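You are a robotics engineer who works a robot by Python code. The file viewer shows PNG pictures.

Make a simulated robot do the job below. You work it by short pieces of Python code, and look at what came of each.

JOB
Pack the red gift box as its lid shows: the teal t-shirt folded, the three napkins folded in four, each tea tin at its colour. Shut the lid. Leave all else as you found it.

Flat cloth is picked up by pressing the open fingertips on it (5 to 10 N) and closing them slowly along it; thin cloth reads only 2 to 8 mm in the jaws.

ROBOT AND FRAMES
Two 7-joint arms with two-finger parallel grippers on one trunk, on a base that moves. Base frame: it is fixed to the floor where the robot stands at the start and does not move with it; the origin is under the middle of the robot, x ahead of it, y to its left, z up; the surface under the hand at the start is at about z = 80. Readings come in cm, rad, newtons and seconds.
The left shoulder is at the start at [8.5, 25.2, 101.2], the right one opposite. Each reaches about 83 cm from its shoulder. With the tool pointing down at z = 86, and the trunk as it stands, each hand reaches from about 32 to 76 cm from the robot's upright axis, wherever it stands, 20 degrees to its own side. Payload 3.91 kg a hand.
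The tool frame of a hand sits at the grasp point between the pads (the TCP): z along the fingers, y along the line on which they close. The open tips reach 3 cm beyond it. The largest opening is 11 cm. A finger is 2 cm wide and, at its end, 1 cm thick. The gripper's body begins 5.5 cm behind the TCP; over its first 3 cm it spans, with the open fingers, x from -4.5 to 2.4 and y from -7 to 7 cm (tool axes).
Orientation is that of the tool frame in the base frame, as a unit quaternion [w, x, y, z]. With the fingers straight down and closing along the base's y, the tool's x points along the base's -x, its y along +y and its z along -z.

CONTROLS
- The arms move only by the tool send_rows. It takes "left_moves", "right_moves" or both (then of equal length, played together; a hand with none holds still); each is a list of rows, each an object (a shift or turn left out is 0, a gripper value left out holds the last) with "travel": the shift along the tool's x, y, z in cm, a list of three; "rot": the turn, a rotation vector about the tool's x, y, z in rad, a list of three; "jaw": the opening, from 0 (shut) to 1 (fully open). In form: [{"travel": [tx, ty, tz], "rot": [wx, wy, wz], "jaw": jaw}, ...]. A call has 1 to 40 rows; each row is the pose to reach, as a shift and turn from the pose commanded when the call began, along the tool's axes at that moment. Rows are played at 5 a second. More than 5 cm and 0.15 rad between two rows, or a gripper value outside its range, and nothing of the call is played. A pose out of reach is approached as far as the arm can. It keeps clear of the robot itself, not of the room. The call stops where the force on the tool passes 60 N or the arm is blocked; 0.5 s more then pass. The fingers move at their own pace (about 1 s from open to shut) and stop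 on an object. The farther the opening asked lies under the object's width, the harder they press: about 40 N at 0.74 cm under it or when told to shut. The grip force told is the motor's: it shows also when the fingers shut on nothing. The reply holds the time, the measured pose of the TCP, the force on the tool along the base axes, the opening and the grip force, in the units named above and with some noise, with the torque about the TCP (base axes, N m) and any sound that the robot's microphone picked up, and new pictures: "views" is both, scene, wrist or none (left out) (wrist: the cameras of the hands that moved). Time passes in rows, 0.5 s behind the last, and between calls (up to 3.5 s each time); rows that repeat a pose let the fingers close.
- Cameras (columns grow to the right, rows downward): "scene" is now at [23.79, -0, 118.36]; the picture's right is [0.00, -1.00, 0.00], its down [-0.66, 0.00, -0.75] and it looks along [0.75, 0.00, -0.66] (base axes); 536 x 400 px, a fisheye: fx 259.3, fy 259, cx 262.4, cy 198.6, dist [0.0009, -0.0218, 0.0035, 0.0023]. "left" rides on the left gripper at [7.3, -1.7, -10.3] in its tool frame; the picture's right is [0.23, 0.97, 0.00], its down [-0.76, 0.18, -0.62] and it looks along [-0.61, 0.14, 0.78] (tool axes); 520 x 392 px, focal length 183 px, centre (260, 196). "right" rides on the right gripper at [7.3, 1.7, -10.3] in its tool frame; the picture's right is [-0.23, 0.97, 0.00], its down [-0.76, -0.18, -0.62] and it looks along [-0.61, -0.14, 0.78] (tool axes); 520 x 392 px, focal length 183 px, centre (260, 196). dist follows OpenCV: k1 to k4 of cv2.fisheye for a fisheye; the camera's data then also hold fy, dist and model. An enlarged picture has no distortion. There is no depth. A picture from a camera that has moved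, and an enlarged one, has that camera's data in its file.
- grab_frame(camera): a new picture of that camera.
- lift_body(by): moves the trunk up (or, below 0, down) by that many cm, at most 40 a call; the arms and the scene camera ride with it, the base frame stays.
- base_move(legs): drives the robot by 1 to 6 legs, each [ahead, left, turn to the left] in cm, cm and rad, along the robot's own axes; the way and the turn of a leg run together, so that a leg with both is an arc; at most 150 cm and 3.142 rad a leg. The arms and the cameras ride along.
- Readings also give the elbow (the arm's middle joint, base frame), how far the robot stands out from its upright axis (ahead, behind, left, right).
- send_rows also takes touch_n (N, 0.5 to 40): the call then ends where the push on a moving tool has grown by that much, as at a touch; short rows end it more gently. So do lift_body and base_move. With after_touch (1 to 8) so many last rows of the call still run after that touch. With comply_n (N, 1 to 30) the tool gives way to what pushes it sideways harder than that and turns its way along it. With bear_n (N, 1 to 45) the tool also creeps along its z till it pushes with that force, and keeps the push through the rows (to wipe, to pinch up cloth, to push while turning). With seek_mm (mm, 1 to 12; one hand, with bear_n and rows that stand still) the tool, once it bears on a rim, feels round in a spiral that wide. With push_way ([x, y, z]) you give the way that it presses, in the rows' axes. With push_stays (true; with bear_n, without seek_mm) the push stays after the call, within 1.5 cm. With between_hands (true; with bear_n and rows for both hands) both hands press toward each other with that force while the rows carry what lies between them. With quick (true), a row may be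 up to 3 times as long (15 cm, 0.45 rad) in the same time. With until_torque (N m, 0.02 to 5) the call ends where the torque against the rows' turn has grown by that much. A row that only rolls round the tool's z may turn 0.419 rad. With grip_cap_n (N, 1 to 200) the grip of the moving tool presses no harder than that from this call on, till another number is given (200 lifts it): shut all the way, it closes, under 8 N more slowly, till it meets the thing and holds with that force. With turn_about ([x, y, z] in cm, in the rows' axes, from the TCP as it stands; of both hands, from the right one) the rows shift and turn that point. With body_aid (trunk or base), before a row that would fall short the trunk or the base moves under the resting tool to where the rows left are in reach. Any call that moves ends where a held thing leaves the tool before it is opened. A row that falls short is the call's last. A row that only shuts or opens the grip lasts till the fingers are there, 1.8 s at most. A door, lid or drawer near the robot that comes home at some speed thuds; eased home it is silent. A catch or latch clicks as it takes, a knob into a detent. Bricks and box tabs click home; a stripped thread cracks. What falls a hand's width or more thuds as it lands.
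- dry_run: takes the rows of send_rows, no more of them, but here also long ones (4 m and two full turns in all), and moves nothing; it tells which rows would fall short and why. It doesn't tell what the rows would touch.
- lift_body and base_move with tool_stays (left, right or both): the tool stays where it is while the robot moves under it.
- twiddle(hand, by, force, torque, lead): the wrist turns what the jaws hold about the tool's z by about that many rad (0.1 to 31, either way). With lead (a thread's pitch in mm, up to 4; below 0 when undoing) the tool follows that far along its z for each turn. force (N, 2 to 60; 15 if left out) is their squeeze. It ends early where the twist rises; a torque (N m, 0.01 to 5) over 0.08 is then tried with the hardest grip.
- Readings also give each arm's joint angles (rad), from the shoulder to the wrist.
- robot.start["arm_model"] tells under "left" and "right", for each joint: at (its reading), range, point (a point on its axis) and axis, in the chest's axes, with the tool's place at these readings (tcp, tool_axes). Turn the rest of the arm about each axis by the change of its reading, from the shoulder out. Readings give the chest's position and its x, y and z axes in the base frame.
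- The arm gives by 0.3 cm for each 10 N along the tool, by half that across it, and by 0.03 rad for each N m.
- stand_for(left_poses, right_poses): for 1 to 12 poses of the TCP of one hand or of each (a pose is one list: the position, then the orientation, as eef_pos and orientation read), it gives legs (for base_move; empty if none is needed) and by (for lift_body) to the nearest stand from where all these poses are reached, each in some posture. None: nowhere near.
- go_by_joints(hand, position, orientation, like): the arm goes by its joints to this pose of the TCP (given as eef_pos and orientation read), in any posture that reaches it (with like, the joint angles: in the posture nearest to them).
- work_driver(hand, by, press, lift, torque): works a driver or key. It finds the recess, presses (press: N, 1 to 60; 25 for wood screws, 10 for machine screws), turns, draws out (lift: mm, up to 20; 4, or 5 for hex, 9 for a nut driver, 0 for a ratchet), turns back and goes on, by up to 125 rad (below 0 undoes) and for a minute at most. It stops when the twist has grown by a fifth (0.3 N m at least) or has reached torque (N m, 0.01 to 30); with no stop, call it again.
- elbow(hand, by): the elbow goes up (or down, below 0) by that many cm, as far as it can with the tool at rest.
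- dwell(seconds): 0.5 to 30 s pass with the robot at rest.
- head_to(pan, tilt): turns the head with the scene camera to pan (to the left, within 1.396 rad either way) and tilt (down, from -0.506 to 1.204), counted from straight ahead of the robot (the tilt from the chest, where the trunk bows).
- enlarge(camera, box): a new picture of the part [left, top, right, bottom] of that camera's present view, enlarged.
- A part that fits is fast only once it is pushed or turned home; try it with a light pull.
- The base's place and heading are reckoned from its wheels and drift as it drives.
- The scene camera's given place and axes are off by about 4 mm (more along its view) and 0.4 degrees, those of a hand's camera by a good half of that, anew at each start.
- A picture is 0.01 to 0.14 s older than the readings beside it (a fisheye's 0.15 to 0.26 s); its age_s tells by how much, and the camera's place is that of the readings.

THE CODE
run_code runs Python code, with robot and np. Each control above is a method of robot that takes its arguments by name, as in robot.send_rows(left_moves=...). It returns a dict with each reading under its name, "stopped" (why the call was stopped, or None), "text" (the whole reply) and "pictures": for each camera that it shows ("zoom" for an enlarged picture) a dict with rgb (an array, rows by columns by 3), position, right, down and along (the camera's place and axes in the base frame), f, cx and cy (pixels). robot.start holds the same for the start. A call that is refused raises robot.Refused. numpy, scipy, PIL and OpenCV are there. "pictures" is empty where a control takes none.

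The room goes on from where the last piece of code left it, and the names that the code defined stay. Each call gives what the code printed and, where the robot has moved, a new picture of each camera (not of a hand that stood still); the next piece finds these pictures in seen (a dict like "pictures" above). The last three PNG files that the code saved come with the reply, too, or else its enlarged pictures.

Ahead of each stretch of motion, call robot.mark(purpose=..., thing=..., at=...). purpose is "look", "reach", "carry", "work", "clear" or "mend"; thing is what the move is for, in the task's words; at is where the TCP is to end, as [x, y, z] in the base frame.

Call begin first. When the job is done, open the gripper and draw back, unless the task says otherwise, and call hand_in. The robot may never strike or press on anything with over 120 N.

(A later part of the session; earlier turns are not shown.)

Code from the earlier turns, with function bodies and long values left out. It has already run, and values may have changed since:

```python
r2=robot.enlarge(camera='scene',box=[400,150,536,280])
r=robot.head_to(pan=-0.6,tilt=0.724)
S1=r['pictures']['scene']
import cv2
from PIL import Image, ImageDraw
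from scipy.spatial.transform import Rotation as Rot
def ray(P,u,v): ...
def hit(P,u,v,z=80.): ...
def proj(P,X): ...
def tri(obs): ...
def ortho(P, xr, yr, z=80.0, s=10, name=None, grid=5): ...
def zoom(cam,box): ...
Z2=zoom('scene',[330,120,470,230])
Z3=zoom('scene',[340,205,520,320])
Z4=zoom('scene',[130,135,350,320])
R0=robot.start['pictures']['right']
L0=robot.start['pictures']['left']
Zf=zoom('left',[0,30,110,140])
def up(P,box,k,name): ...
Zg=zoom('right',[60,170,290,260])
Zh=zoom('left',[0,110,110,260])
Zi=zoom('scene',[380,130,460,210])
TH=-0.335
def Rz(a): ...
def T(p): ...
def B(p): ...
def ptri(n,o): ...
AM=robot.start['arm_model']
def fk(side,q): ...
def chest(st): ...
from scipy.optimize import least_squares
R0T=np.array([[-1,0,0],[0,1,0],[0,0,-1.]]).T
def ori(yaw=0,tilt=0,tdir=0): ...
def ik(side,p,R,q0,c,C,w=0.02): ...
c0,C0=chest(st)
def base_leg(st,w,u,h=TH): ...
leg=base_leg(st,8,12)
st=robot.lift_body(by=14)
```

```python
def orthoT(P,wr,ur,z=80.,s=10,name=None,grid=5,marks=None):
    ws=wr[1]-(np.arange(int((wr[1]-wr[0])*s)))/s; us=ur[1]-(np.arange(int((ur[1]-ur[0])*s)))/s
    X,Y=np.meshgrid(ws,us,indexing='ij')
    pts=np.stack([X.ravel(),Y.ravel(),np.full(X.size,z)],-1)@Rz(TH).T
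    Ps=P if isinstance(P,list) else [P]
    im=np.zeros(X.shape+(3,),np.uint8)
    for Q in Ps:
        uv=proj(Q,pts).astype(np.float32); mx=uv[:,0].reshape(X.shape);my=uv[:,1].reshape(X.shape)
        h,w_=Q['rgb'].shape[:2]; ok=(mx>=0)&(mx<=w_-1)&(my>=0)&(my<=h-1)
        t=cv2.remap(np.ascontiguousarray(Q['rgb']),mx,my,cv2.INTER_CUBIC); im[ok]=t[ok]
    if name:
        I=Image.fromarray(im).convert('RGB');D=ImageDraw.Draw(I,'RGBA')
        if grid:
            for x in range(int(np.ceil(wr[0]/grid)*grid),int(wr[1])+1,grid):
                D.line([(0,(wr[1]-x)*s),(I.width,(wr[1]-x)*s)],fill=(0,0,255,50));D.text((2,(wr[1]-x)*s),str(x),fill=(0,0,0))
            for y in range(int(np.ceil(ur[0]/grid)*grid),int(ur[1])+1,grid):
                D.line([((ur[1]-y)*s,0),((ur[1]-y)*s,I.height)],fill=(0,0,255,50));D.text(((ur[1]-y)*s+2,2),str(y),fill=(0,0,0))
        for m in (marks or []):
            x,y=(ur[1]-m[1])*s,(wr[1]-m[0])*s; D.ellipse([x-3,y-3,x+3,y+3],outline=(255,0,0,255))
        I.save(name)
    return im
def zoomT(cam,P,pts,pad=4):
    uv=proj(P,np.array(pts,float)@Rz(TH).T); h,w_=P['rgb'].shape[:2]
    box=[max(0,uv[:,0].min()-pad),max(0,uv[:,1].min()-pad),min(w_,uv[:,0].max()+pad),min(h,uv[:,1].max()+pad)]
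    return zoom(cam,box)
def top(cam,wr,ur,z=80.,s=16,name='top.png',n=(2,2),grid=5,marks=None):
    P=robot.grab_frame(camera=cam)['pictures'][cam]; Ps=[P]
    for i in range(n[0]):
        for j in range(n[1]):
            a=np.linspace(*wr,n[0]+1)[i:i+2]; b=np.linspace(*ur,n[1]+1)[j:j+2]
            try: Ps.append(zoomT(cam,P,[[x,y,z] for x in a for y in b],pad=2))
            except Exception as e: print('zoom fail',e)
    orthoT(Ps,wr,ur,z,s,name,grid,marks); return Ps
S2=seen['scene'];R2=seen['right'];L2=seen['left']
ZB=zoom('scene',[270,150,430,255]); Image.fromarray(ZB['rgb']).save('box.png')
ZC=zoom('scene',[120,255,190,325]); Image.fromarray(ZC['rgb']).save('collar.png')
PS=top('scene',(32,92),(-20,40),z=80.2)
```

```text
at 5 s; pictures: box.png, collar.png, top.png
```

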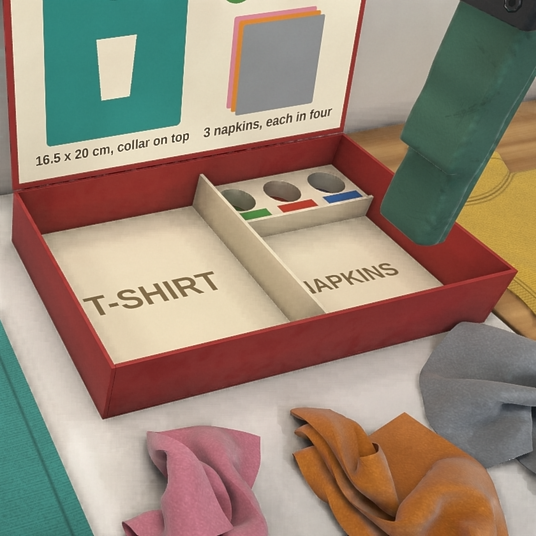

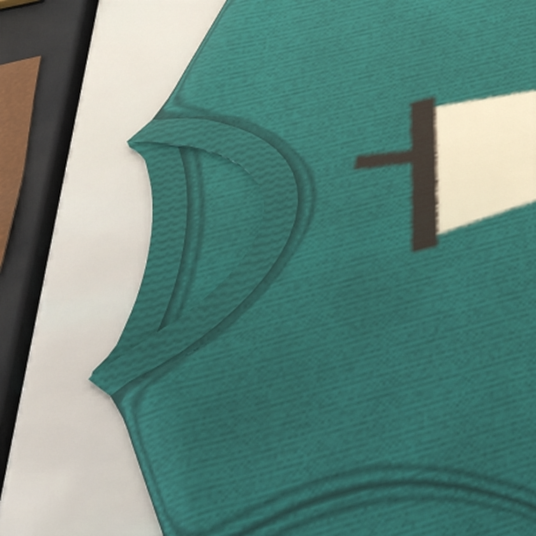

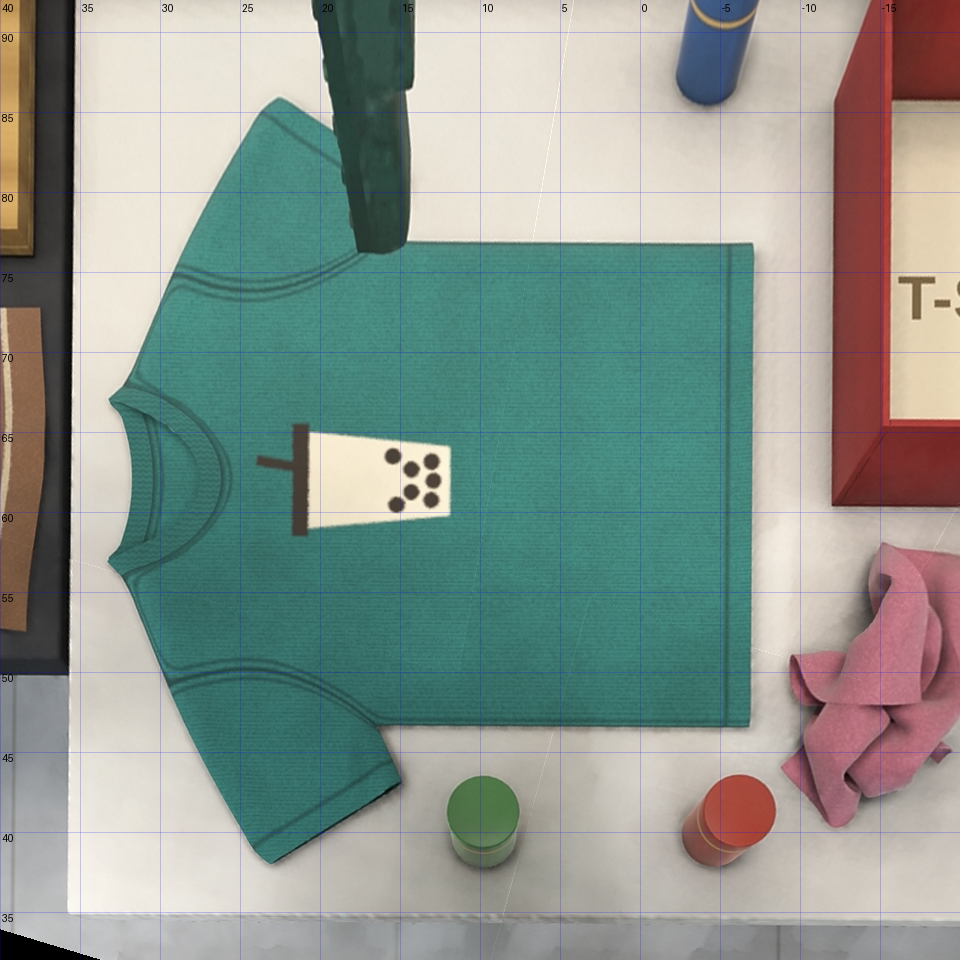

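```python
from scipy.interpolate import PchipInterpolator
from scipy.spatial.transform import Slerp
def q2R(q): return Rot.from_quat([q[1],q[2],q[3],q[0]]).as_matrix()
def R2q(R): x,y,z,w=Rot.from_matrix(R).as_quat(); return [float(w),float(x),float(y),float(z)]
def pose(side,s=None):
    s=s or st; return T(s[side+'_eef_pos']),Rz(-TH)@q2R(s[side+'_orientation'])
JAW={'left':11.,'right':11.}
def show(s=None):
    s=s or st
    print('t',s['clock'],'stopped:',s['stopped'])
    for sd in('left','right'):
        p,R=pose(sd,s); print(' ',sd,'tcp',p.round(2),'tip',(p+3*R[:,2]).round(2),'F',T(s[sd+'_force']).round(1),'w',s[sd+'_width'],'g',s[sd+'_grip_force'],'q',np.round(s[sd+'_joint angles'],2))
    extra=[l for l in s['text'].split('\n') if not l.startswith(('clock','left_','right_','trunk travel','robot x','stands out','chest','head pan'))]
    if extra: print('  ',extra)
def W(tip,R=None,jaw=None,v=None): return dict(tip=np.array(tip,float),R=R,jaw=jaw,v=v)
def plan(ways,v=3.5,wmax=0.125,ease=True,start=None):
    """ways: {side:[W...]} of fingertip positions in table axes -> {side:[(tcp,R,jaw)]}"""
    K={}
    for sd,ws in ways.items():
        p,R=start[sd][:2] if start else pose(sd); j=start[sd][2] if start else JAW[sd]; k=[(p+3*R[:,2],R,j)]
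        for w in ws: k.append((w['tip'],w['R'] if w['R'] is not None else k[-1][1],w['jaw'] if w['jaw'] is not None else k[-1][2]))
        K[sd]=k
    n=len(k); dur=[]
    for i in range(1,n):
        d=0.3
        for sd,k in K.items():
            vv=ways[sd][i-1]['v'] or v
            d=max(d,np.linalg.norm(k[i][0]-k[i-1][0])/vv,Rot.from_matrix(k[i][1]@k[i-1][1].T).magnitude()/wmax)
        dur.append(d)
    t=np.r_[0,np.cumsum(dur)]
    for extra in range(0,60):
        N=int(np.ceil(t[-1]))+(2 if ease else 0)+extra
        w=np.ones(N)
        if ease and N>=4: w[0]=w[-1]=0.3; w[1]=w[-2]=0.72
        ts=np.minimum(np.cumsum(w)/w.sum()*t[-1],t[-1]); out={}; ok=True
        for sd,k in K.items():
            P=PchipInterpolator(t,np.array([a[0] for a in k]))(ts); Rs=Slerp(t,Rot.from_matrix([a[1] for a in k]))(ts).as_matrix(); J=np.interp(ts,t,[a[2] for a in k])
            o=[(P[i]-3*Rs[i][:,2],Rs[i],J[i]) for i in range(N)]
            pr=(k[0][0]-3*k[0][1][:,2],k[0][1])
            for a in o:
                if np.linalg.norm(a[0]-pr[0])>4.9 or Rot.from_matrix(a[1]@pr[1].T).magnitude()>0.147: ok=False
                pr=a
            out[sd]=o
        if ok: return out
    raise RuntimeError('plan')
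def torows(ps,p0,R0,j0):
    rows=[];jl=j0
    for i,(p,R,j) in enumerate(ps):
        jend=ps[-1][2]
        if abs(j-jl)>=0.33 and (abs(jend-j)>=0.33 or abs(jend-j)<1e-6 or (jend-j)*(j-jl)<0): jl=j
        elif abs(j-jend)<1e-6: jl=j
        rows.append(dict(travel=[float(x) for x in R0.T@(p-p0)],rot=[float(x) for x in Rot.from_matrix(R0.T@R).as_rotvec()],jaw=float(np.clip(jl/11.,0,1))))
    return rows
def play(P,dry=False,**kw):
    global st
    N=len(next(iter(P.values()))); nch=int(np.ceil(N/40)); cuts=np.linspace(0,N,nch+1).astype(int); ref={sd:pose(sd) for sd in P}
    for a,b in zip(cuts[:-1],cuts[1:]):
        args={sd+'_moves':torows(P[sd][a:b],*(pose(sd) if dry else ref[sd]),JAW[sd]) for sd in P}
        if dry: print(robot.dry_run(**args)['text']); continue
        st=robot.send_rows(**args,**kw)
        for sd in P: JAW[sd]=args[sd+'_moves'][-1]['jaw']*11; ref[sd]=P[sd][b-1][:2]
        if st['stopped']: print('STOPPED',st['stopped']); break
    return st
def go(left=None,right=None,v=3.5,dry=False,ease=True,wmax=0.125,**kw):
    ways={k:w for k,w in(('left',left),('right',right)) if w}
    return play(plan(ways,v=v,ease=ease,wmax=wmax),dry=dry,**kw)
def mark(purpose,thing,tip,R=None):
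    p=np.array(tip,float)-3*(R[:,2] if R is not None else np.array([0,0,-1.])); robot.mark(purpose=purpose,thing=thing,at=[float(round(x,1)) for x in B(p)])
def ikT(side,tip,R,q0,s=None):
    c,C=chest(s or st); return ik(side,B(np.array(tip,float)-3*R[:,2]),Rz(TH)@R,np.array(q0,float),c,C)
def jointsT(side,q,s=None):
    c,C=chest(s or st); p,R,pts,_=fk(side,q); return (pts@C.T+c)@Rz(TH)
def chain(side,seq,q0=None,s=None):
    q=np.array(q0 if q0 is not None else (s or st)[side+'_joint angles'])
    for tip,R in seq:
        q,e=ikT(side,tip,R,q,s); print(side,np.round(tip,1),'err %.1f'%e,q.round(2),'elbow',jointsT(side,q,s)[3].round(0))
    return q
show()
print('shoulders',jointsT('left',st['left_joint angles'])[1].round(1),jointsT('right',st['right_joint angles'])[1].round(1))
ql=chain('left',[([49,23,103],ori(-45)),([53.5,28.8,90],ori(-90)),([53.5,28.8,80],ori(-90)),([48,28.8,100],ori(-90)),([40,28.8,114],ori(-90)),([58,28.8,97],ori(-90)),([75,28.8,81],ori(-90))])
qm=np.array([1.2,0.6,1.0,1.6,-2.0,-1.5,0.])
qr=chain('right',[([53.5,-5.4,97],ori(90)),([53.5,-5.4,80],ori(90)),([48,-5.4,100],ori(90)),([40,-5.4,114],ori(90)),([58,-5.4,97],ori(90)),([75,-5.4,81],ori(90))],qm)
```

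```text
t 5.5 stopped: None
  left tcp [ 44.84  17.5  119.24] tip [ 44.83  17.5  116.24] F [0.1 0.3 0.1] w 11.02 g 0.1 q [ 2.32  0.35 -1.16  1.86  2.02 -1.95  1.67]
  right tcp [ 41.66 -15.83 120.58] tip [ 41.66 -15.8  117.58] F [-0.2  0.2  0.1] w 11.02 g 0.1 q [ 0.24  2.23  0.79  2.1  -0.76  1.6  -2.25]
shoulders [ 14.5  37.1 114.9] [ 14.2 -13.3 114.9]
left [ 49  23 103] err 0.0 [ 2.03  0.56 -1.26  2.04  1.73 -1.84  0.73] elbow [ 44.  52. 116.]
left [53.5 28.8 90. ] err 0.0 [ 1.84  0.74 -1.45  1.99  1.45 -1.63 -0.32] elbow [ 41.  57. 111.]
left [53.5 28.8 80. ] err 0.0 [ 1.68  0.71 -1.56  1.91  1.27 -1.46 -0.35] elbow [ 40.  56. 106.]
left [ 48.   28.8 100. ] err 0.0 [ 2.02  0.78 -1.34  2.17  1.71 -1.76 -0.15] elbow [ 41.  58. 116.]
left [ 40.   28.8 114. ] err 0.0 [ 2.35  0.75 -1.16  2.21  2.17 -1.89  0.06] elbow [ 39.  57. 125.]
left [58.  28.8 97. ] err 0.0 [ 2.05  0.68 -1.49  1.8   1.62 -1.66 -0.43] elbow [ 43.  55. 116.]
left [75.  28.8 81. ] err 0.0 [ 1.83  0.21 -1.59  0.7   1.5  -1.39 -1.06] elbow [ 47.  41. 109.]
right [53.5 -5.4 97. ] err 18.7 [ 2.83 -0.35  2.52  2.29 -1.62 -0.97  2.95] elbow [ 38.  -4. 136.]
right [53.5 -5.4 80. ] err 16.3 [ 2.35 -0.35  2.52  2.01 -1.36 -0.97  2.95] elbow [ 45.  -4. 123.]
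right [ 48.   -5.4 100. ] err 18.0 [ 2.92 -0.35  2.52  2.42 -1.68 -0.95  2.95] elbow [ 36.  -4. 138.]
right [ 40.   -5.4 114. ] err 24.8 [ 2.92 -0.35  2.08  2.4  -2.09 -1.38  2.95] elbow [ 35.  -4. 139.]
right [58.  -5.4 97. ] err 19.8 [ 2.77 -0.35  2.52  2.17 -1.57 -0.97  2.95] elbow [ 39.  -4. 135.]
right [75.  -5.4 81. ] err 21.0 [ 2.22 -0.35  2.52  1.52 -1.17 -0.75  2.95] elbow [ 46.  -4. 119.]
at 5 s; pictures: none, as the robot has not moved
```

```python
rng=np.random.default_rng(0)
def allik(side,tip,R,n=40,s=None):
    lo,hi=np.array(AM[side]['range']).T; out=[]
    for i in range(n):
        q,e=ikT(side,tip,R,rng.uniform(lo,hi),s)
        if e<0.05: out.append(q)
    return out
for yaw in(90,0):
    print('yaw',yaw)
    for q in sorted(allik('right',[53.5,-5.4,90],ori(yaw),40),key=lambda q:q[0]):
        e=jointsT('right',q)[3]
        if e[1]<-15 and 100<e[2]<135: print(q.round(2),e.round(0))
```

```text
yaw 90
[-1.08  2.42  1.43  1.98  1.55 -1.45 -0.33] [ 41. -33. 116.]
[-0.82  2.48  1.1   1.98 -1.45  1.23  2.8 ] [ 41. -32. 122.]
[-0.8   2.49  1.08  1.98 -1.44  1.21  2.8 ] [ 41. -32. 122.]
[-0.77  2.5   1.04  1.98 -1.42  1.18  2.8 ] [ 41. -31. 123.]
[-0.75  2.52  1.01  1.98 -1.4   1.15  2.79] [ 41. -31. 124.]
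[-0.75  2.52  1.01  1.98 -1.4   1.15  2.79] [ 41. -31. 124.]
[-0.75  2.52  1.01  1.98 -1.4   1.15  2.79] [ 41. -31. 124.]
[-0.75  2.52  1.01  1.98 -1.4   1.15  2.79] [ 41. -31. 124.]
[ 1.46  0.61 -0.98  1.98 -1.91  1.96  2.73] [ 39. -31. 101.]
[ 1.46  0.61 -0.98  1.98 -1.91  1.96  2.73] [ 39. -31. 101.]
[ 1.47  0.61 -0.98  1.98  1.24 -1.96 -0.41] [ 39. -31. 101.]
[ 1.47  0.61 -0.98  1.98  1.24 -1.96 -0.41] [ 39. -31. 101.]
[ 1.57  0.66 -1.11  1.98  1.31 -1.86 -0.38] [ 40. -32. 104.]
[ 1.83  0.72 -1.43  1.98  1.45 -1.64 -0.34] [ 41. -33. 110.]
[ 2.6   0.48 -2.4   1.98 -1.23  0.92  2.72] [ 41. -27. 130.]
[ 2.67  0.4  -2.52  1.98 -1.12  0.82  2.66] [ 40. -25. 132.]
yaw 0
[-0.79  2.49  1.07  1.98 -1.43  1.2  -1.91] [ 41. -32. 123.]
[-0.75  2.52  1.01  1.98  1.74 -1.15  1.22] [ 41. -31. 124.]
[-0.75  2.52  1.01  1.98  1.74 -1.15  1.22] [ 41. -31. 124.]
[-0.75  2.52  1.01  1.98  1.74 -1.15  1.22] [ 41. -31. 124.]
[-0.75  2.52  1.01  1.98  1.74 -1.15  1.22] [ 41. -31. 124.]
[-0.75  2.52  1.01  1.98 -1.4   1.15 -1.92] [ 41. -31. 124.]
[-0.75  2.52  1.01  1.98 -1.4   1.15 -1.92] [ 41. -31. 124.]
[-0.75  2.52  1.01  1.98 -1.4   1.15 -1.92] [ 41. -31. 124.]
[ 1.47  0.61 -0.98  1.98  1.24 -1.96  1.16] [ 39. -31. 101.]
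[ 1.47  0.61 -0.98  1.98  1.24 -1.96  1.16] [ 39. -31. 101.]
[ 1.47  0.61 -0.98  1.98  1.24 -1.96  1.16] [ 39. -31. 101.]
[ 1.47  0.61 -0.98  1.98  1.24 -1.96  1.16] [ 39. -31. 101.]
[ 1.63  0.68 -1.18  1.98  1.34 -1.81  1.2 ] [ 40. -32. 106.]
[ 1.63  0.68 -1.19  1.98  1.34 -1.81  1.2 ] [ 40. -32. 106.]
[ 2.09  0.72 -1.75  1.98  1.57 -1.43  1.25] [ 41. -33. 116.]
[ 2.13  0.71 -1.81  1.98 -1.55  1.39 -1.9 ] [ 41. -33. 117.]
[ 2.34  0.65 -2.07  1.98 -1.44  1.21 -1.91] [ 41. -32. 123.]
[ 2.41  0.62 -2.15  1.98  1.75 -1.14  1.22] [ 41. -31. 124.]
[ 2.44  0.6  -2.19  1.98 -1.37  1.11 -1.93] [ 41. -30. 125.]
[ 2.47  0.58 -2.23  1.98  1.79 -1.07  1.2 ] [ 41. -30. 126.]
[ 2.53  0.54 -2.3   1.98 -1.3   1.01 -1.96] [ 41. -29. 128.]
[ 2.6   0.48 -2.4   1.98  1.91 -0.92  1.15] [ 41. -27. 130.]
[ 2.61  0.47 -2.42  1.98 -1.21  0.9  -2.  ] [ 41. -27. 130.]
at 5 s; pictures: none, as the robot has not moved
```

```python
tipR=np.array([53.0,-5.4,97]);RR=ori(90)
q,e=ikT('right',tipR,RR,[2.05,0.7,-1.5,2.0,1.6,-1.65,-0.3]);print(q.round(2),e)
mark('reach','teal t-shirt',tipR,RR)
try:
    st=robot.go_by_joints(hand='right',position=[float(x) for x in B(tipR-3*RR[:,2])],orientation=R2q(Rz(TH)@RR),like=[float(x) for x in q]);show()
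except robot.Refused as ex: print('refused',ex)
```

```text
[ 2.05  0.73 -1.49  1.99  1.64 -1.66 -0.31] 9.0539082760109e-07
t 11.4 stopped: None
  left tcp [ 44.83  17.52 119.32] tip [ 44.82  17.52 116.32] F [-0.3 -0.  -0.1] w 11.02 g 0.1 q [ 2.32  0.35 -1.16  1.86  2.02 -1.95  1.67]
  right tcp [ 53.05  -5.43 100.01] tip [53.05 -5.43 97.01] F [ 0.3  0.1 -0.2] w 11.02 g 0.1 q [ 2.08  0.74 -1.52  1.99  1.66 -1.64 -0.32]
at 11 s; pictures: scene, right
```

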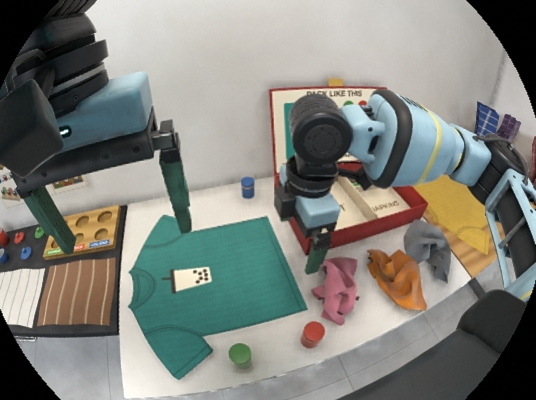

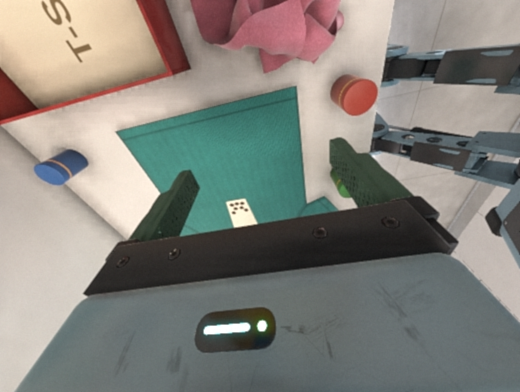

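```python
RL=ori(-90)
mark('reach','teal t-shirt',[53.5,28.8,86],RL)
go(left=[W([51.5,26.5,98],ori(-60),6),W([53.5,28.8,86],RL,4.2)],right=[W([53.3,-5.4,91],RR,6),W([53.5,-5.4,86],RR,4.2)],v=4)
show()
st=robot.head_to(pan=0.0,tilt=0.95);print(st['stopped'],st['head pan, tilt'])
PL=top('left',(44,64),(20,37),z=80.3,s=30,name='tl.png',n=(1,1),grid=2,marks=[(53.5,28.8)])
PR=top('right',(44,64),(-12,5),z=80.3,s=30,name='tr.png',n=(1,1),grid=2,marks=[(53.5,-5.4)])
```

```text
t 14.9 stopped: None
  left tcp [53.45 28.79 88.98] tip [53.44 28.78 85.98] F [-0.1 -0.1  0.2] w 4.21 g 0.1 q [ 1.85  0.74 -1.58  1.97  1.42 -1.5  -0.32]
  right tcp [53.45 -5.33 89.04] tip [53.45 -5.34 86.04] F [0. 0. 0.] w 4.18 g 0.0 q [ 1.9   0.72 -1.64  1.96  1.43 -1.47 -0.34]
   ["left joints allow a turn about the tool's z of: [2.618, -3.316]", "right joints allow a turn about the tool's z of: [3.316, -2.618]"]
None [0.0, 0.949]
at 16 s; pictures: scene, right, left, tl.png, tr.png
```

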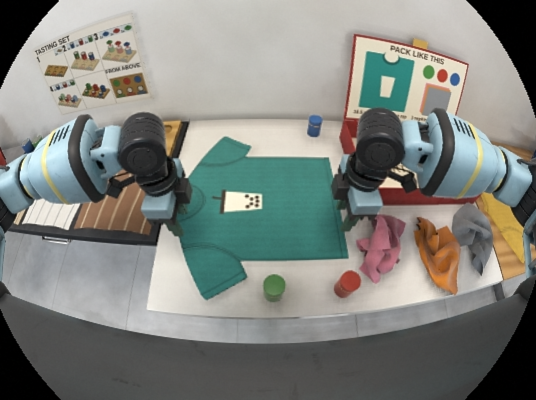

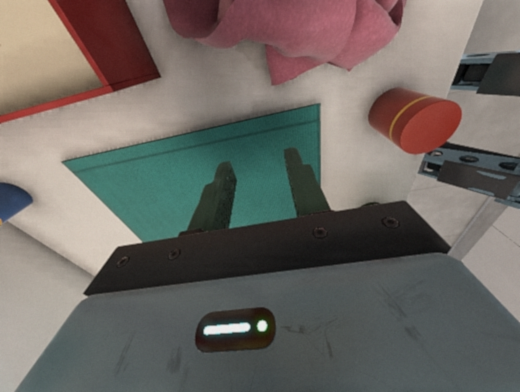

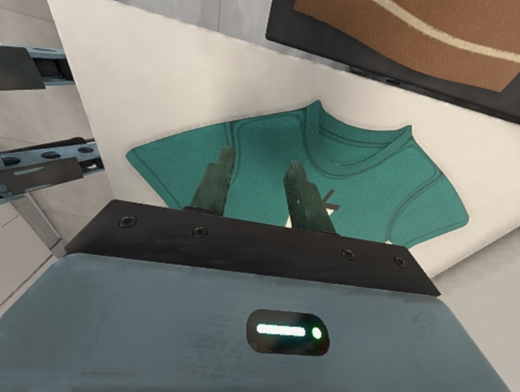

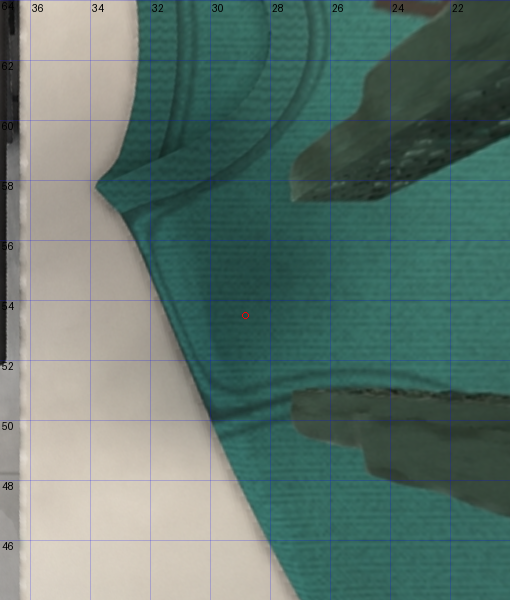

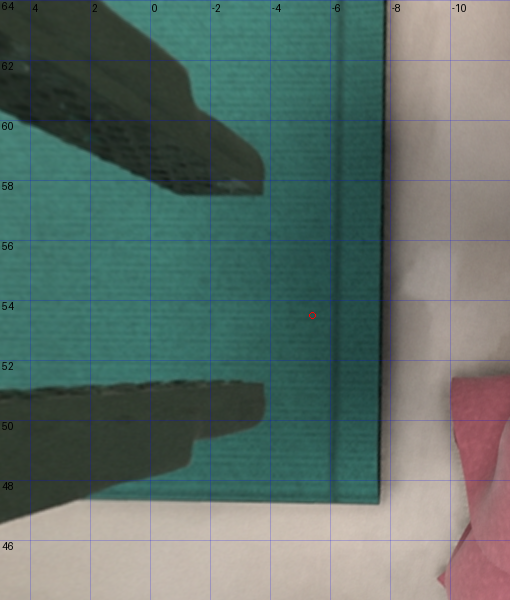

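```python
def fingers(side,s=None):
    s=s or st; p,R=pose(side,s); w=s[side+'_width']/2; out=[]
    for sg in(-1,1):
        out.append([p+R@np.array([x,sg*y,3]) for x,y in((-1,w),(1,w),(1,w+1),(-1,w+1))])
    return np.array(out)
def overlay(P,polys,name,col=(255,0,0)):
    I=Image.fromarray(P['rgb']).convert('RGB');D=ImageDraw.Draw(I)
    for pl in polys:
        uv=proj(P,np.array(pl,float)@Rz(TH).T); 
        if len(uv)>1: D.line([tuple(x) for x in uv]+[tuple(uv[0])],fill=col)
        else: D.ellipse([uv[0,0]-3,uv[0,1]-3,uv[0,0]+3,uv[0,1]+3],outline=col)
    I.save(name)
ZL=zoom('left',[205,125,315,195]);ZR=zoom('right',[205,125,315,195])
overlay(ZL,fingers('left'),'fl.png');overlay(ZR,fingers('right'),'fr.png')
S3=seen['scene']
PS=top('scene',(36,70),(-14,40),z=80.3,s=18,n=(1,2))
```

```text
at 16 s; pictures: fl.png, fr.png, top.png
```

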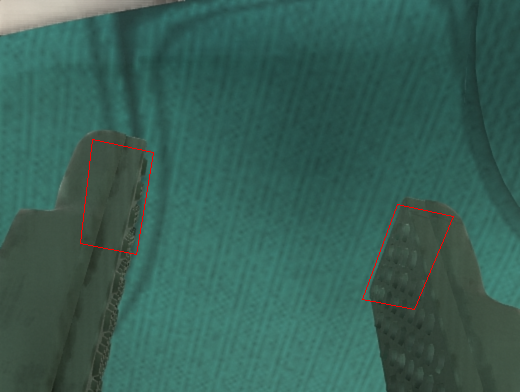

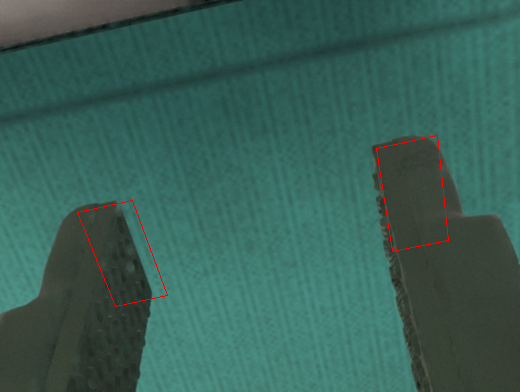

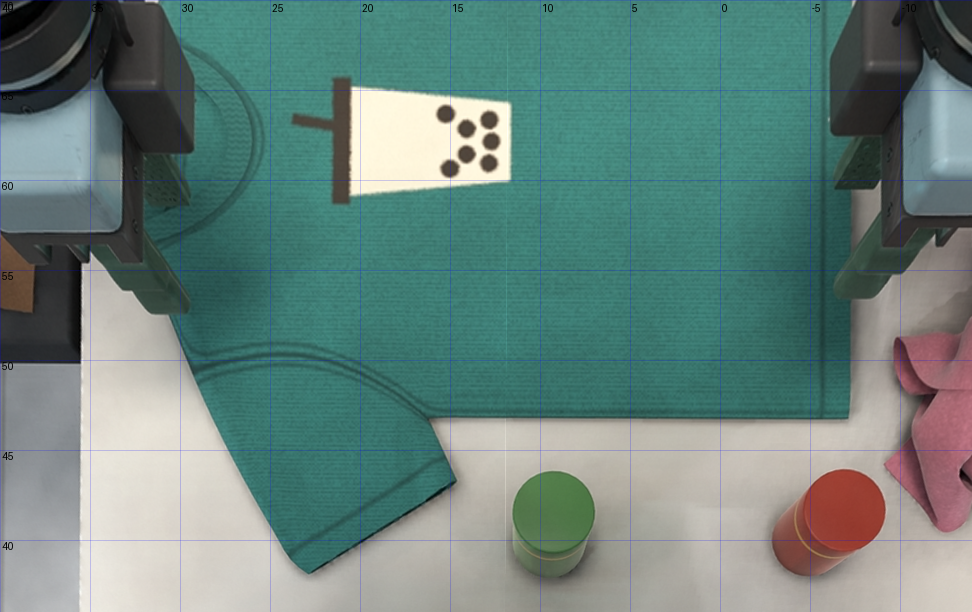

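```python
mark('reach','teal t-shirt',[54.4,29.4,80],RL)
go(left=[W([54.4,29.4,81.2],RL)],right=[W([53.9,-6.0,81.2],RR)],v=2.5);show()
def hold(sides,n,jaws=None,**kw):
    global st
    args={}
    for sd in sides:
        js=jaws[sd] if isinstance(jaws,dict) else (jaws if jaws is not None else [JAW[sd]]*n)
        args[sd+'_moves']=[dict(jaw=float(j/11)) for j in js]; JAW[sd]=js[-1]
    st=robot.send_rows(**args,**kw); return st
hold(['left','right'],8,bear_n=7);show()
```

```text
t 17.3 stopped: None
  left tcp [54.38 29.36 84.22] tip [54.39 29.37 81.22] F [ 0.2  0.1 -0.1] w 4.21 g 0.2 q [ 1.79  0.72 -1.64  1.9   1.33 -1.42 -0.36]
  right tcp [53.96 -6.05 84.21] tip [53.96 -6.06 81.21] F [-0.1 -0.   0.1] w 4.18 g 0.0 q [ 1.81  0.72 -1.68  1.9   1.34 -1.4  -0.37]
   ["left joints allow a turn about the tool's z of: [2.618, -3.665]", "right joints allow a turn about the tool's z of: [3.665, -2.618]"]
t 19.0 stopped: None
  left tcp [54.41 29.35 83.07] tip [54.41 29.36 80.07] F [0.2 1.1 7. ] w 4.21 g 0.1 q [ 1.77  0.71 -1.65  1.88  1.31 -1.4  -0.37]
  right tcp [53.94 -6.03 82.88] tip [53.93 -6.04 79.88] F [-0.1 -1.3  8.7] w 4.18 g 0.0 q [ 1.79  0.71 -1.68  1.88  1.32 -1.38 -0.38]
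   ["left joints allow a turn about the tool's z of: [2.618, -3.491]", "right joints allow a turn about the tool's z of: [3.491, -2.618]"]
at 19 s; pictures: scene, right, left
```

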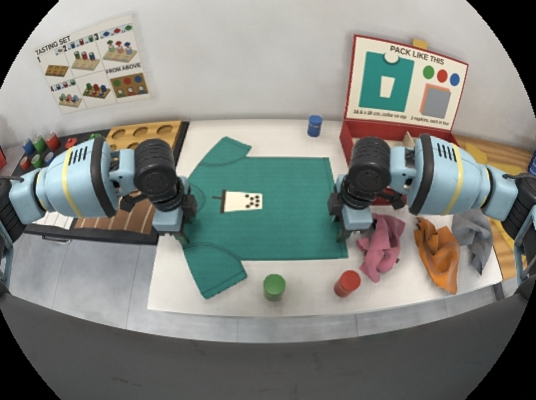

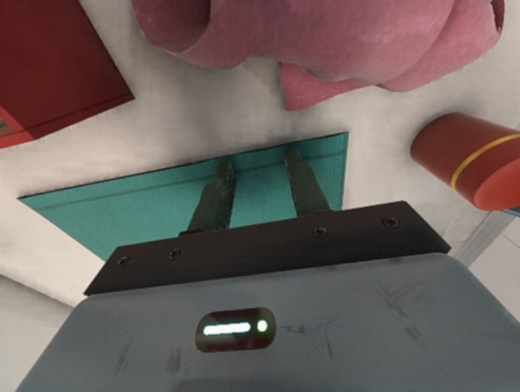

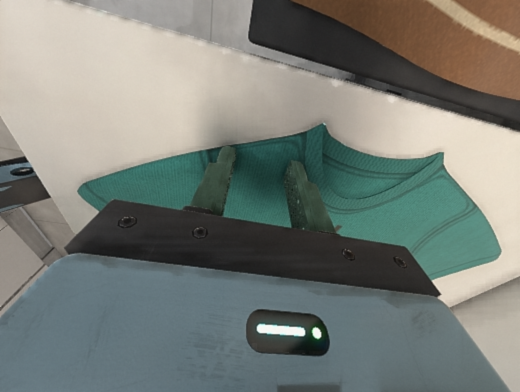

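```python
mark('work','teal t-shirt',[54.4,29.4,80],RL)
hold(['left','right'],0,jaws=[4.2,3.7,3.2,2.7,2.2,1.7,1.2,0.6,0,0],bear_n=7);show()
ZL=zoom('left',[200,100,330,200]);ZR=zoom('right',[200,100,350,200])
```

```text
t 27.4 stopped: None
  left tcp [54.43 29.34 83.08] tip [54.46 29.34 80.08] F [-0.6 -0.6  5.9] w 0.36 g 39.8 q [ 1.76  0.72 -1.65  1.88  1.3  -1.4  -0.37]
  right tcp [53.91 -5.95 82.89] tip [53.93 -5.95 79.89] F [-0.6  0.9  5.8] w 0.54 g 5.1 q [ 1.78  0.71 -1.68  1.89  1.31 -1.38 -0.37]
   ["left joints allow a turn about the tool's z of: [2.618, -3.491]", "right joints allow a turn about the tool's z of: [3.491, -2.618]"]
at 27 s; pictures: scene, right, left, 048_zoom.png, 049_zoom.png
```

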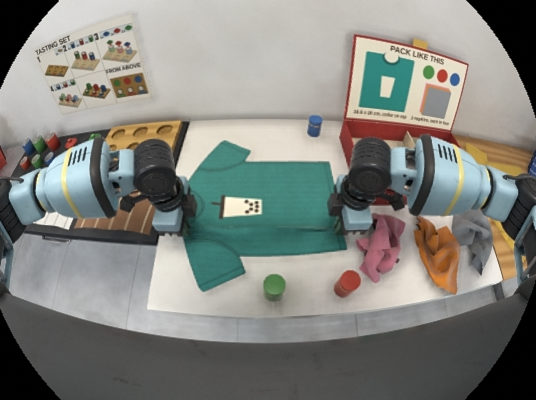

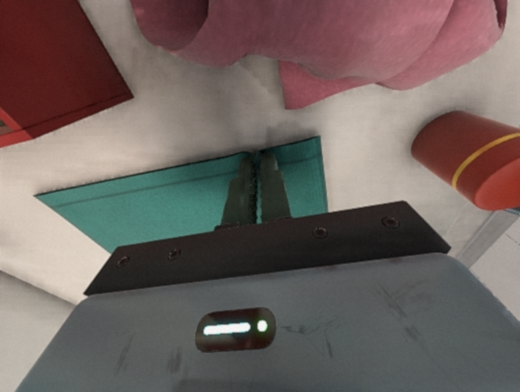

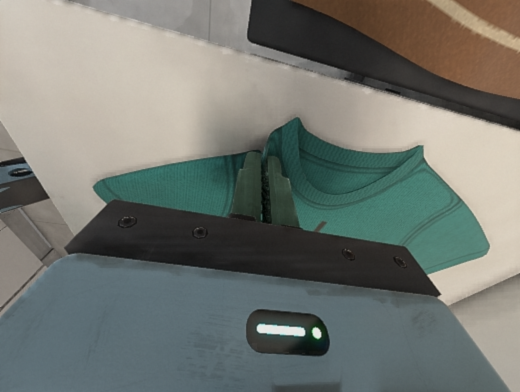

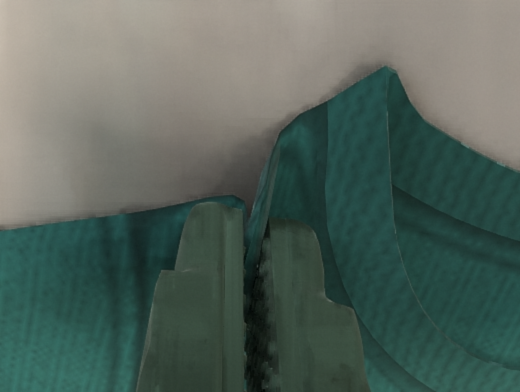

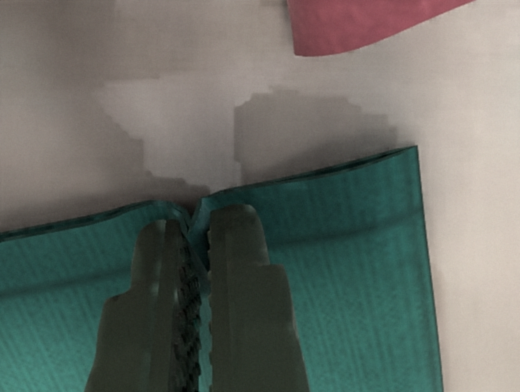

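```python
mark('work','teal t-shirt',[41.5,29.4,113],RL)
pa=[(54.0,84),(53,92),(49.5,103),(41.5,113)]
go(left=[W([w+0.25,29.4,z],RL) for w,z in pa],right=[W([w-0.25,-6.0,z],RR) for w,z in pa],v=2.6);show()
```

```text
t 31.3 stopped: None
  left tcp [ 41.91  29.38 115.72] tip [ 41.89  29.39 112.72] F [-0.2 -1.1 -0.2] w 0.36 g 40.2 q [ 2.41  0.79 -1.31  2.19  2.14 -1.83 -0.05]
  right tcp [ 41.33  -6.08 115.68] tip [ 41.33  -6.08 112.68] F [ 0.1  1.3 -0.4] w 0.36 g 39.8 q [ 2.38  0.79 -1.26  2.2   2.13 -1.85 -0.04]
   ["left joints allow a turn about the tool's z of: [2.967, -3.316]", "right joints allow a turn about the tool's z of: [3.316, -2.967]"]
at 31 s; pictures: scene, right, left
```

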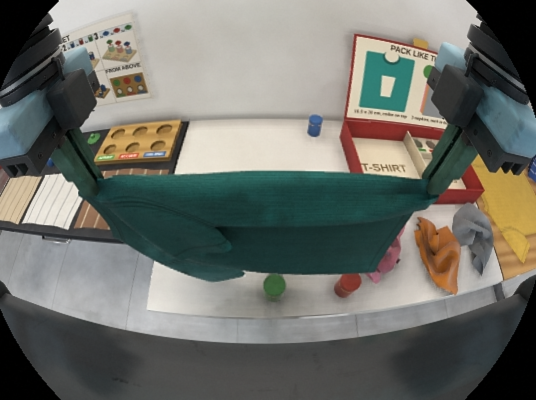

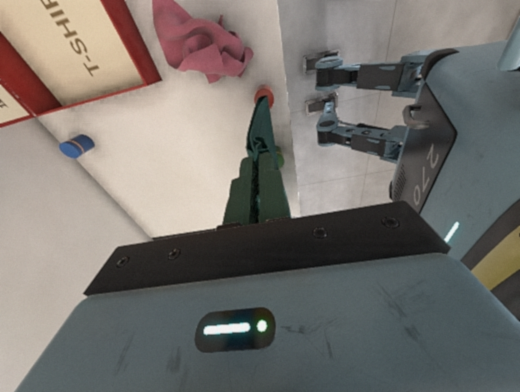

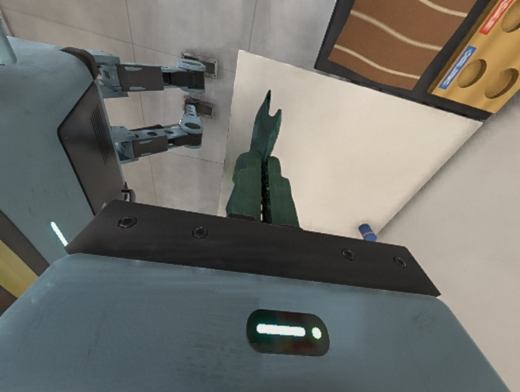

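```python
Z=zoom('scene',[100,160,290,310]);Z=zoom('right',[215,75,315,175]);Z=zoom('left',[220,75,320,175])
```

```text
at 33 s; pictures: 053_zoom.png, 054_zoom.png, 055_zoom.png
```

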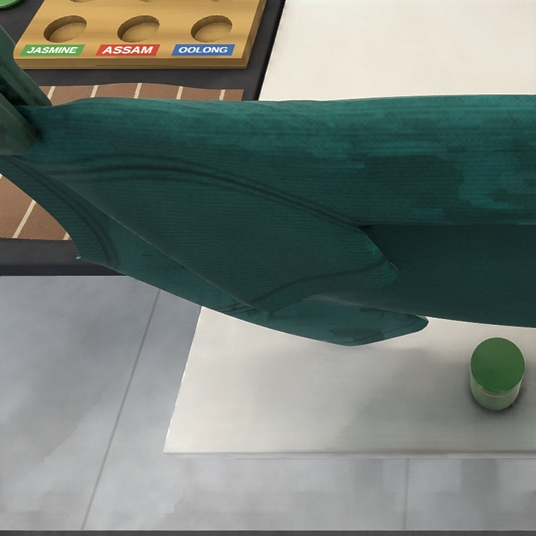

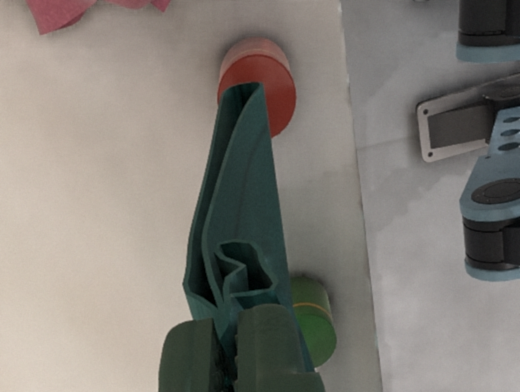

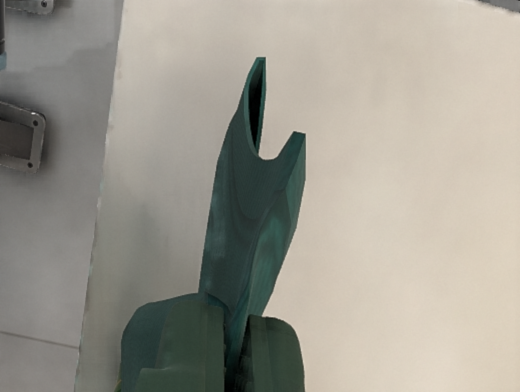

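```python
mark('work','teal t-shirt',[73,29.4,81.3],RL)
pa=[(44,110.3),(48,106),(52.5,101.3),(62.5,91.3),(70,83.8),(73,81.4)]
A=dict(left=[W([w+0.15,29.3,z],RL) for w,z in pa],right=[W([w-0.15,-5.95,z],RR) for w,z in pa],v=2.2)
go(**A,dry=True)
go(**A);show()
```

```text
every row is in reach
t 37.8 stopped: None
  left tcp [73.18 29.36 84.41] tip [73.17 29.36 81.41] F [-0.1 -0.3  0.1] w 0.36 g 39.4 q [ 1.84  0.31 -1.61  0.9   1.5  -1.4  -0.96]
  right tcp [72.76 -6.04 84.29] tip [72.74 -6.04 81.29] F [-0.2  0.  -0.2] w 0.36 g 39.6 q [ 1.82  0.3  -1.57  0.89  1.46 -1.42 -0.98]
   ["left joints allow a turn about the tool's z of: [1.92, -4.014]", "right joints allow a turn about the tool's z of: [4.014, -1.92]"]
at 38 s; pictures: scene, right, left
```

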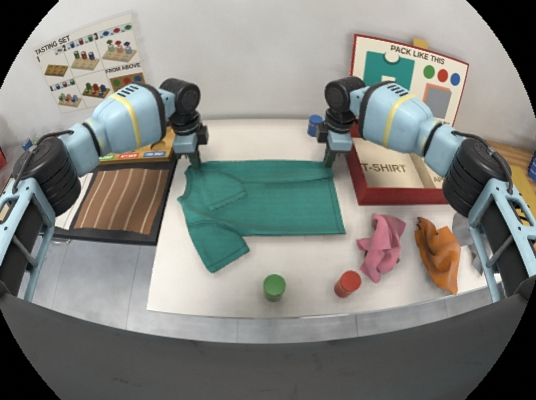

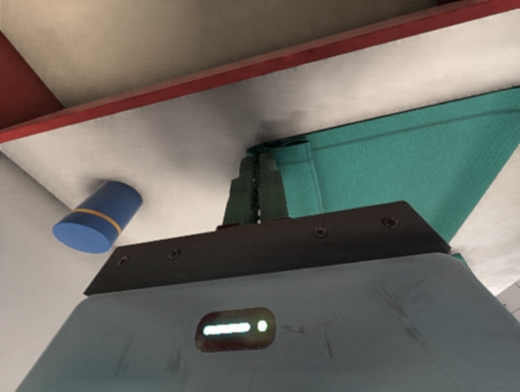

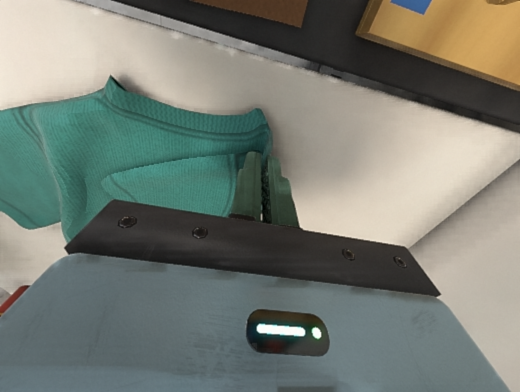

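```python
PS=top('scene',(36,82),(-14,40),z=80.3,s=18,n=(2,2))
```

```text
at 38 s; pictures: top.png
```

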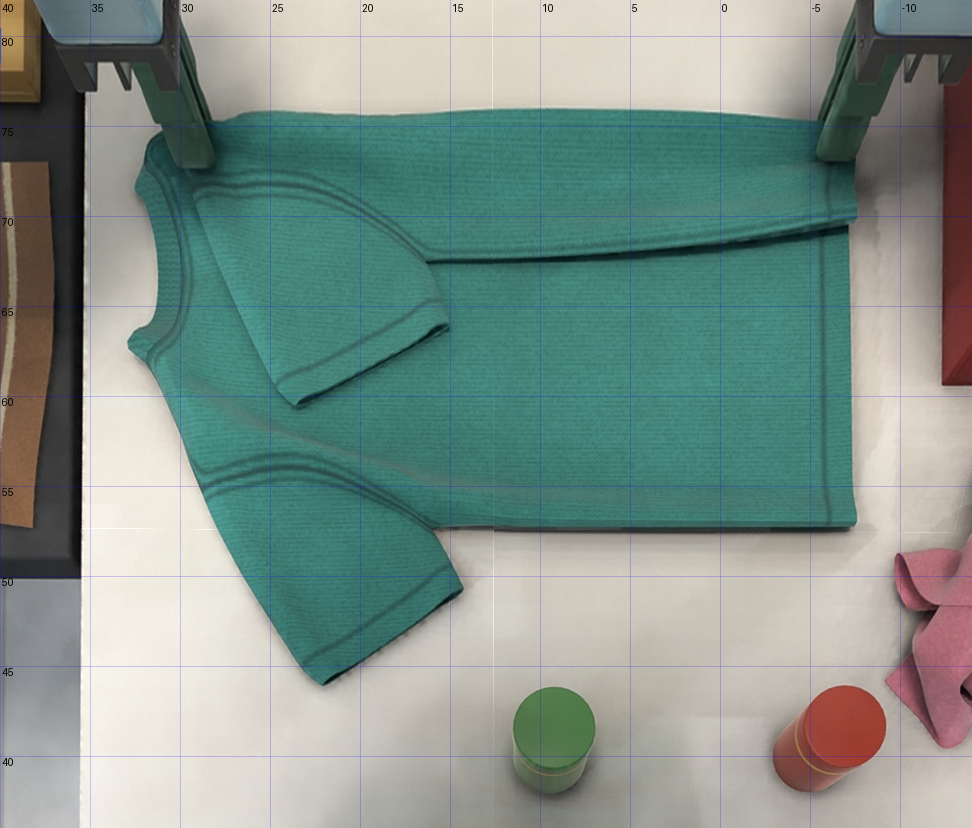

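```python
mark('clear','teal t-shirt',[74.5,29.3,86],RL)
go(left=[W([73.9,29.35,81.5],RL,2.2,v=0.3),W([74.6,29.35,83.5],RL,3.2,v=1.2),W([72,28.7,87.5],RL),W([56,24,88.5],RL),W([47.8,22.4,85.5],RL)],
   right=[W([73.5,-6.0,81.4],RR,2.2,v=0.3),W([74.2,-6,83.4],RR,3.2,v=1.2),W([72,-6,87.5],RR),W([60,-6,88.5],RR),W([55,-6,85.5],RR)],v=4);show()
PS=top('scene',(36,82),(-14,40),z=80.3,s=18,n=(2,2))
PL=top('left',(40,60),(14,34),z=80.2,s=25,name='tl.png',n=(1,1),grid=2)
PR=top('right',(46,78),(-12,5),z=80.2,s=25,name='tr.png',n=(1,1),grid=2)
```

```text
t 41.1 stopped: None
  left tcp [47.84 22.33 88.48] tip [47.85 22.32 85.48] F [0.1 0.3 0.1] w 3.2 g 0.0 q [ 1.88  0.59 -1.66  2.1   1.39 -1.48 -0.03]
  right tcp [54.95 -5.9  88.42] tip [54.96 -5.92 85.42] F [ 0.  -0.1 -0.4] w 3.17 g 0.1 q [ 1.86  0.72 -1.6   1.91  1.4  -1.49 -0.37]
   ["left joints allow a turn about the tool's z of: [2.967, -3.142]", "right joints allow a turn about the tool's z of: [3.316, -2.618]"]
at 41 s; pictures: scene, right, left, top.png, tl.png, tr.png
```

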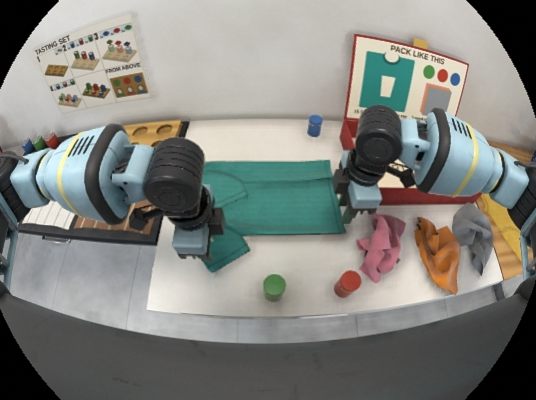

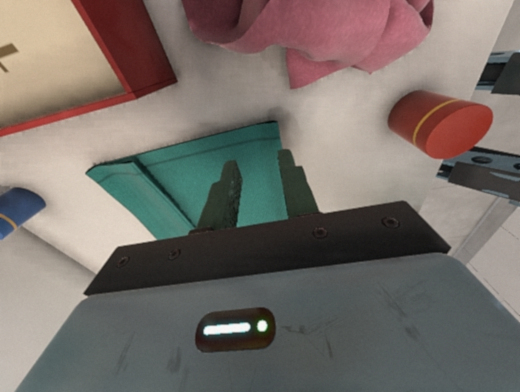

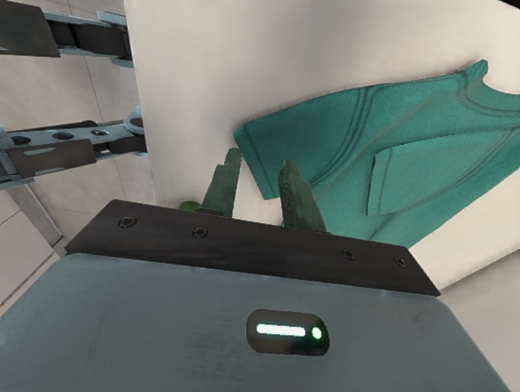

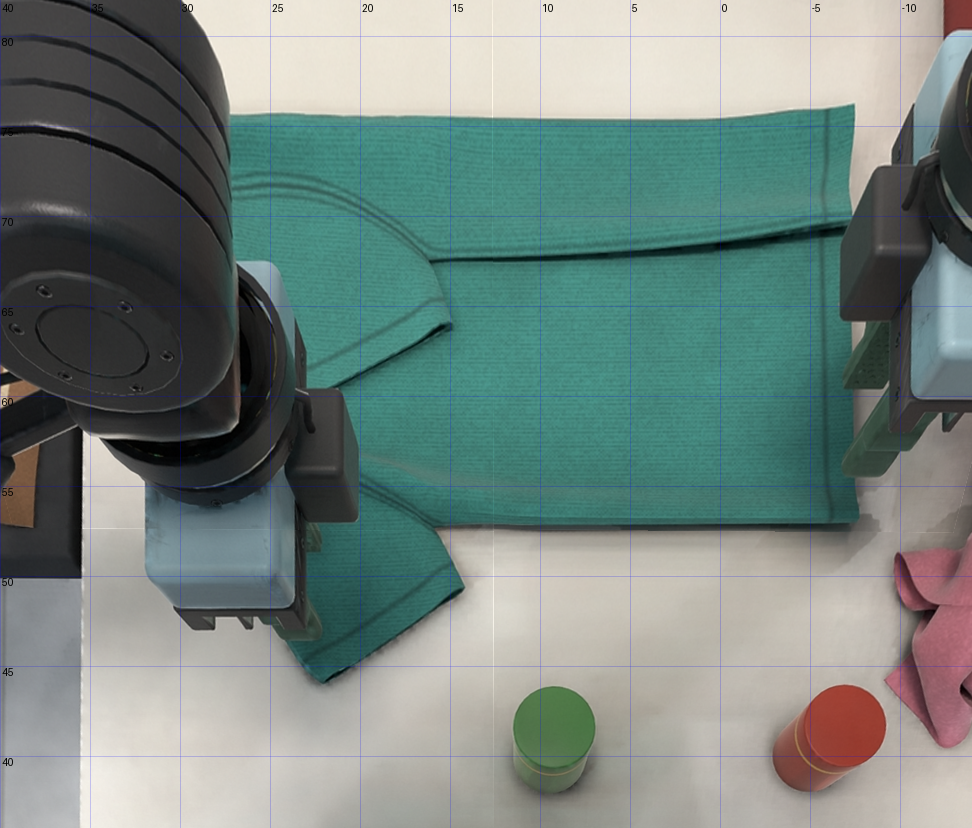

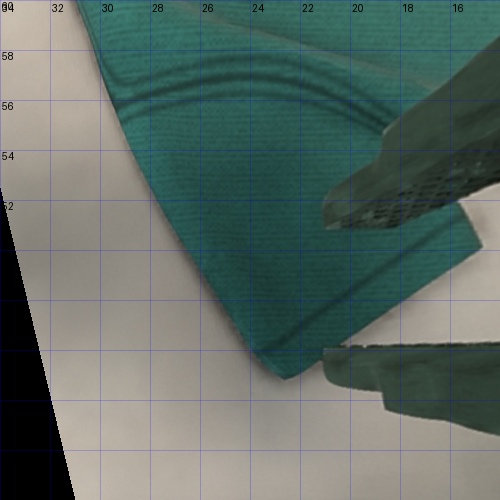

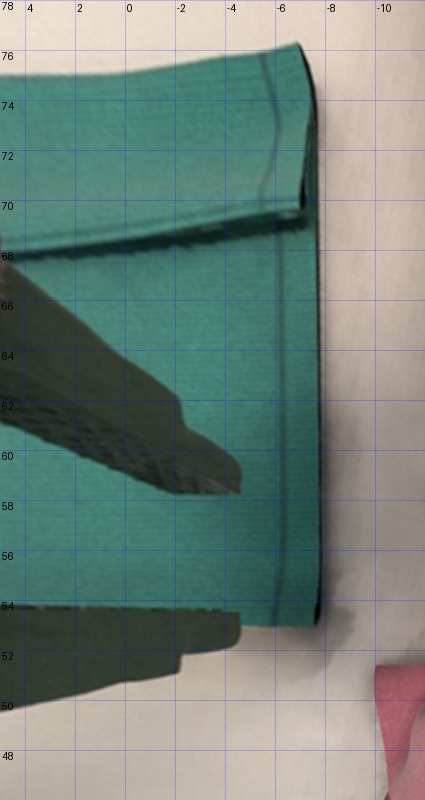

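```python
def pinch(shift,force=7,pre=5,step=0.45,post=3,**kw):
    """shift: {side: table-axes vector the hand travels while it shuts}"""
    global st
    n=int(np.ceil(max(JAW[sd] for sd in shift)/step)); args={}
    for sd,d in shift.items():
        p,R=pose(sd); d=R.T@np.array(d,float); j0=JAW[sd]; rows=[dict(jaw=j0/11)]*pre; m=max(1,int(j0/step))
        for i in range(1,n+1):
            f=min(1,i/m); rows.append(dict(travel=[float(x) for x in d*f],jaw=float(max(0,j0*(1-f))/11)))
        rows+= [rows[-1]]*post; args[sd+'_moves']=rows; JAW[sd]=0.
    st=robot.send_rows(**args,bear_n=force,**kw); return st
mark('reach','teal t-shirt',[48.3,22.7,80],RL)
go(left=[W([48.3,22.7,80.7],RL)],right=[W([55.0,-6.3,80.6],RR)],v=2.5)
mark('work','teal t-shirt',[49.8,22.7,80],RL)
pinch({'left':[1.45,0,0],'right':[1.45,0,0]});show()
ZL=zoom('left',[200,100,330,200]);ZR=zoom('right',[200,100,350,200])
```

```text
t 45.9 stopped: None
  left tcp [49.71 22.66 83.1 ] tip [49.71 22.65 80.1 ] F [-1.1 -0.5  4.2] w 0.18 g 39.8 q [ 1.79  0.57 -1.71  1.98  1.29 -1.4  -0.12]
  right tcp [56.43 -6.25 82.83] tip [56.44 -6.24 79.83] F [-1.4  0.6  8.5] w 0.29 g 7.5 q [ 1.78  0.68 -1.65  1.78  1.34 -1.38 -0.45]
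   ["left joints allow a turn about the tool's z of: [2.967, -3.316]", "right joints allow a turn about the tool's z of: [3.491, -2.443]"]
at 46 s; pictures: scene, right, left, 077_zoom.png, 078_zoom.png
```

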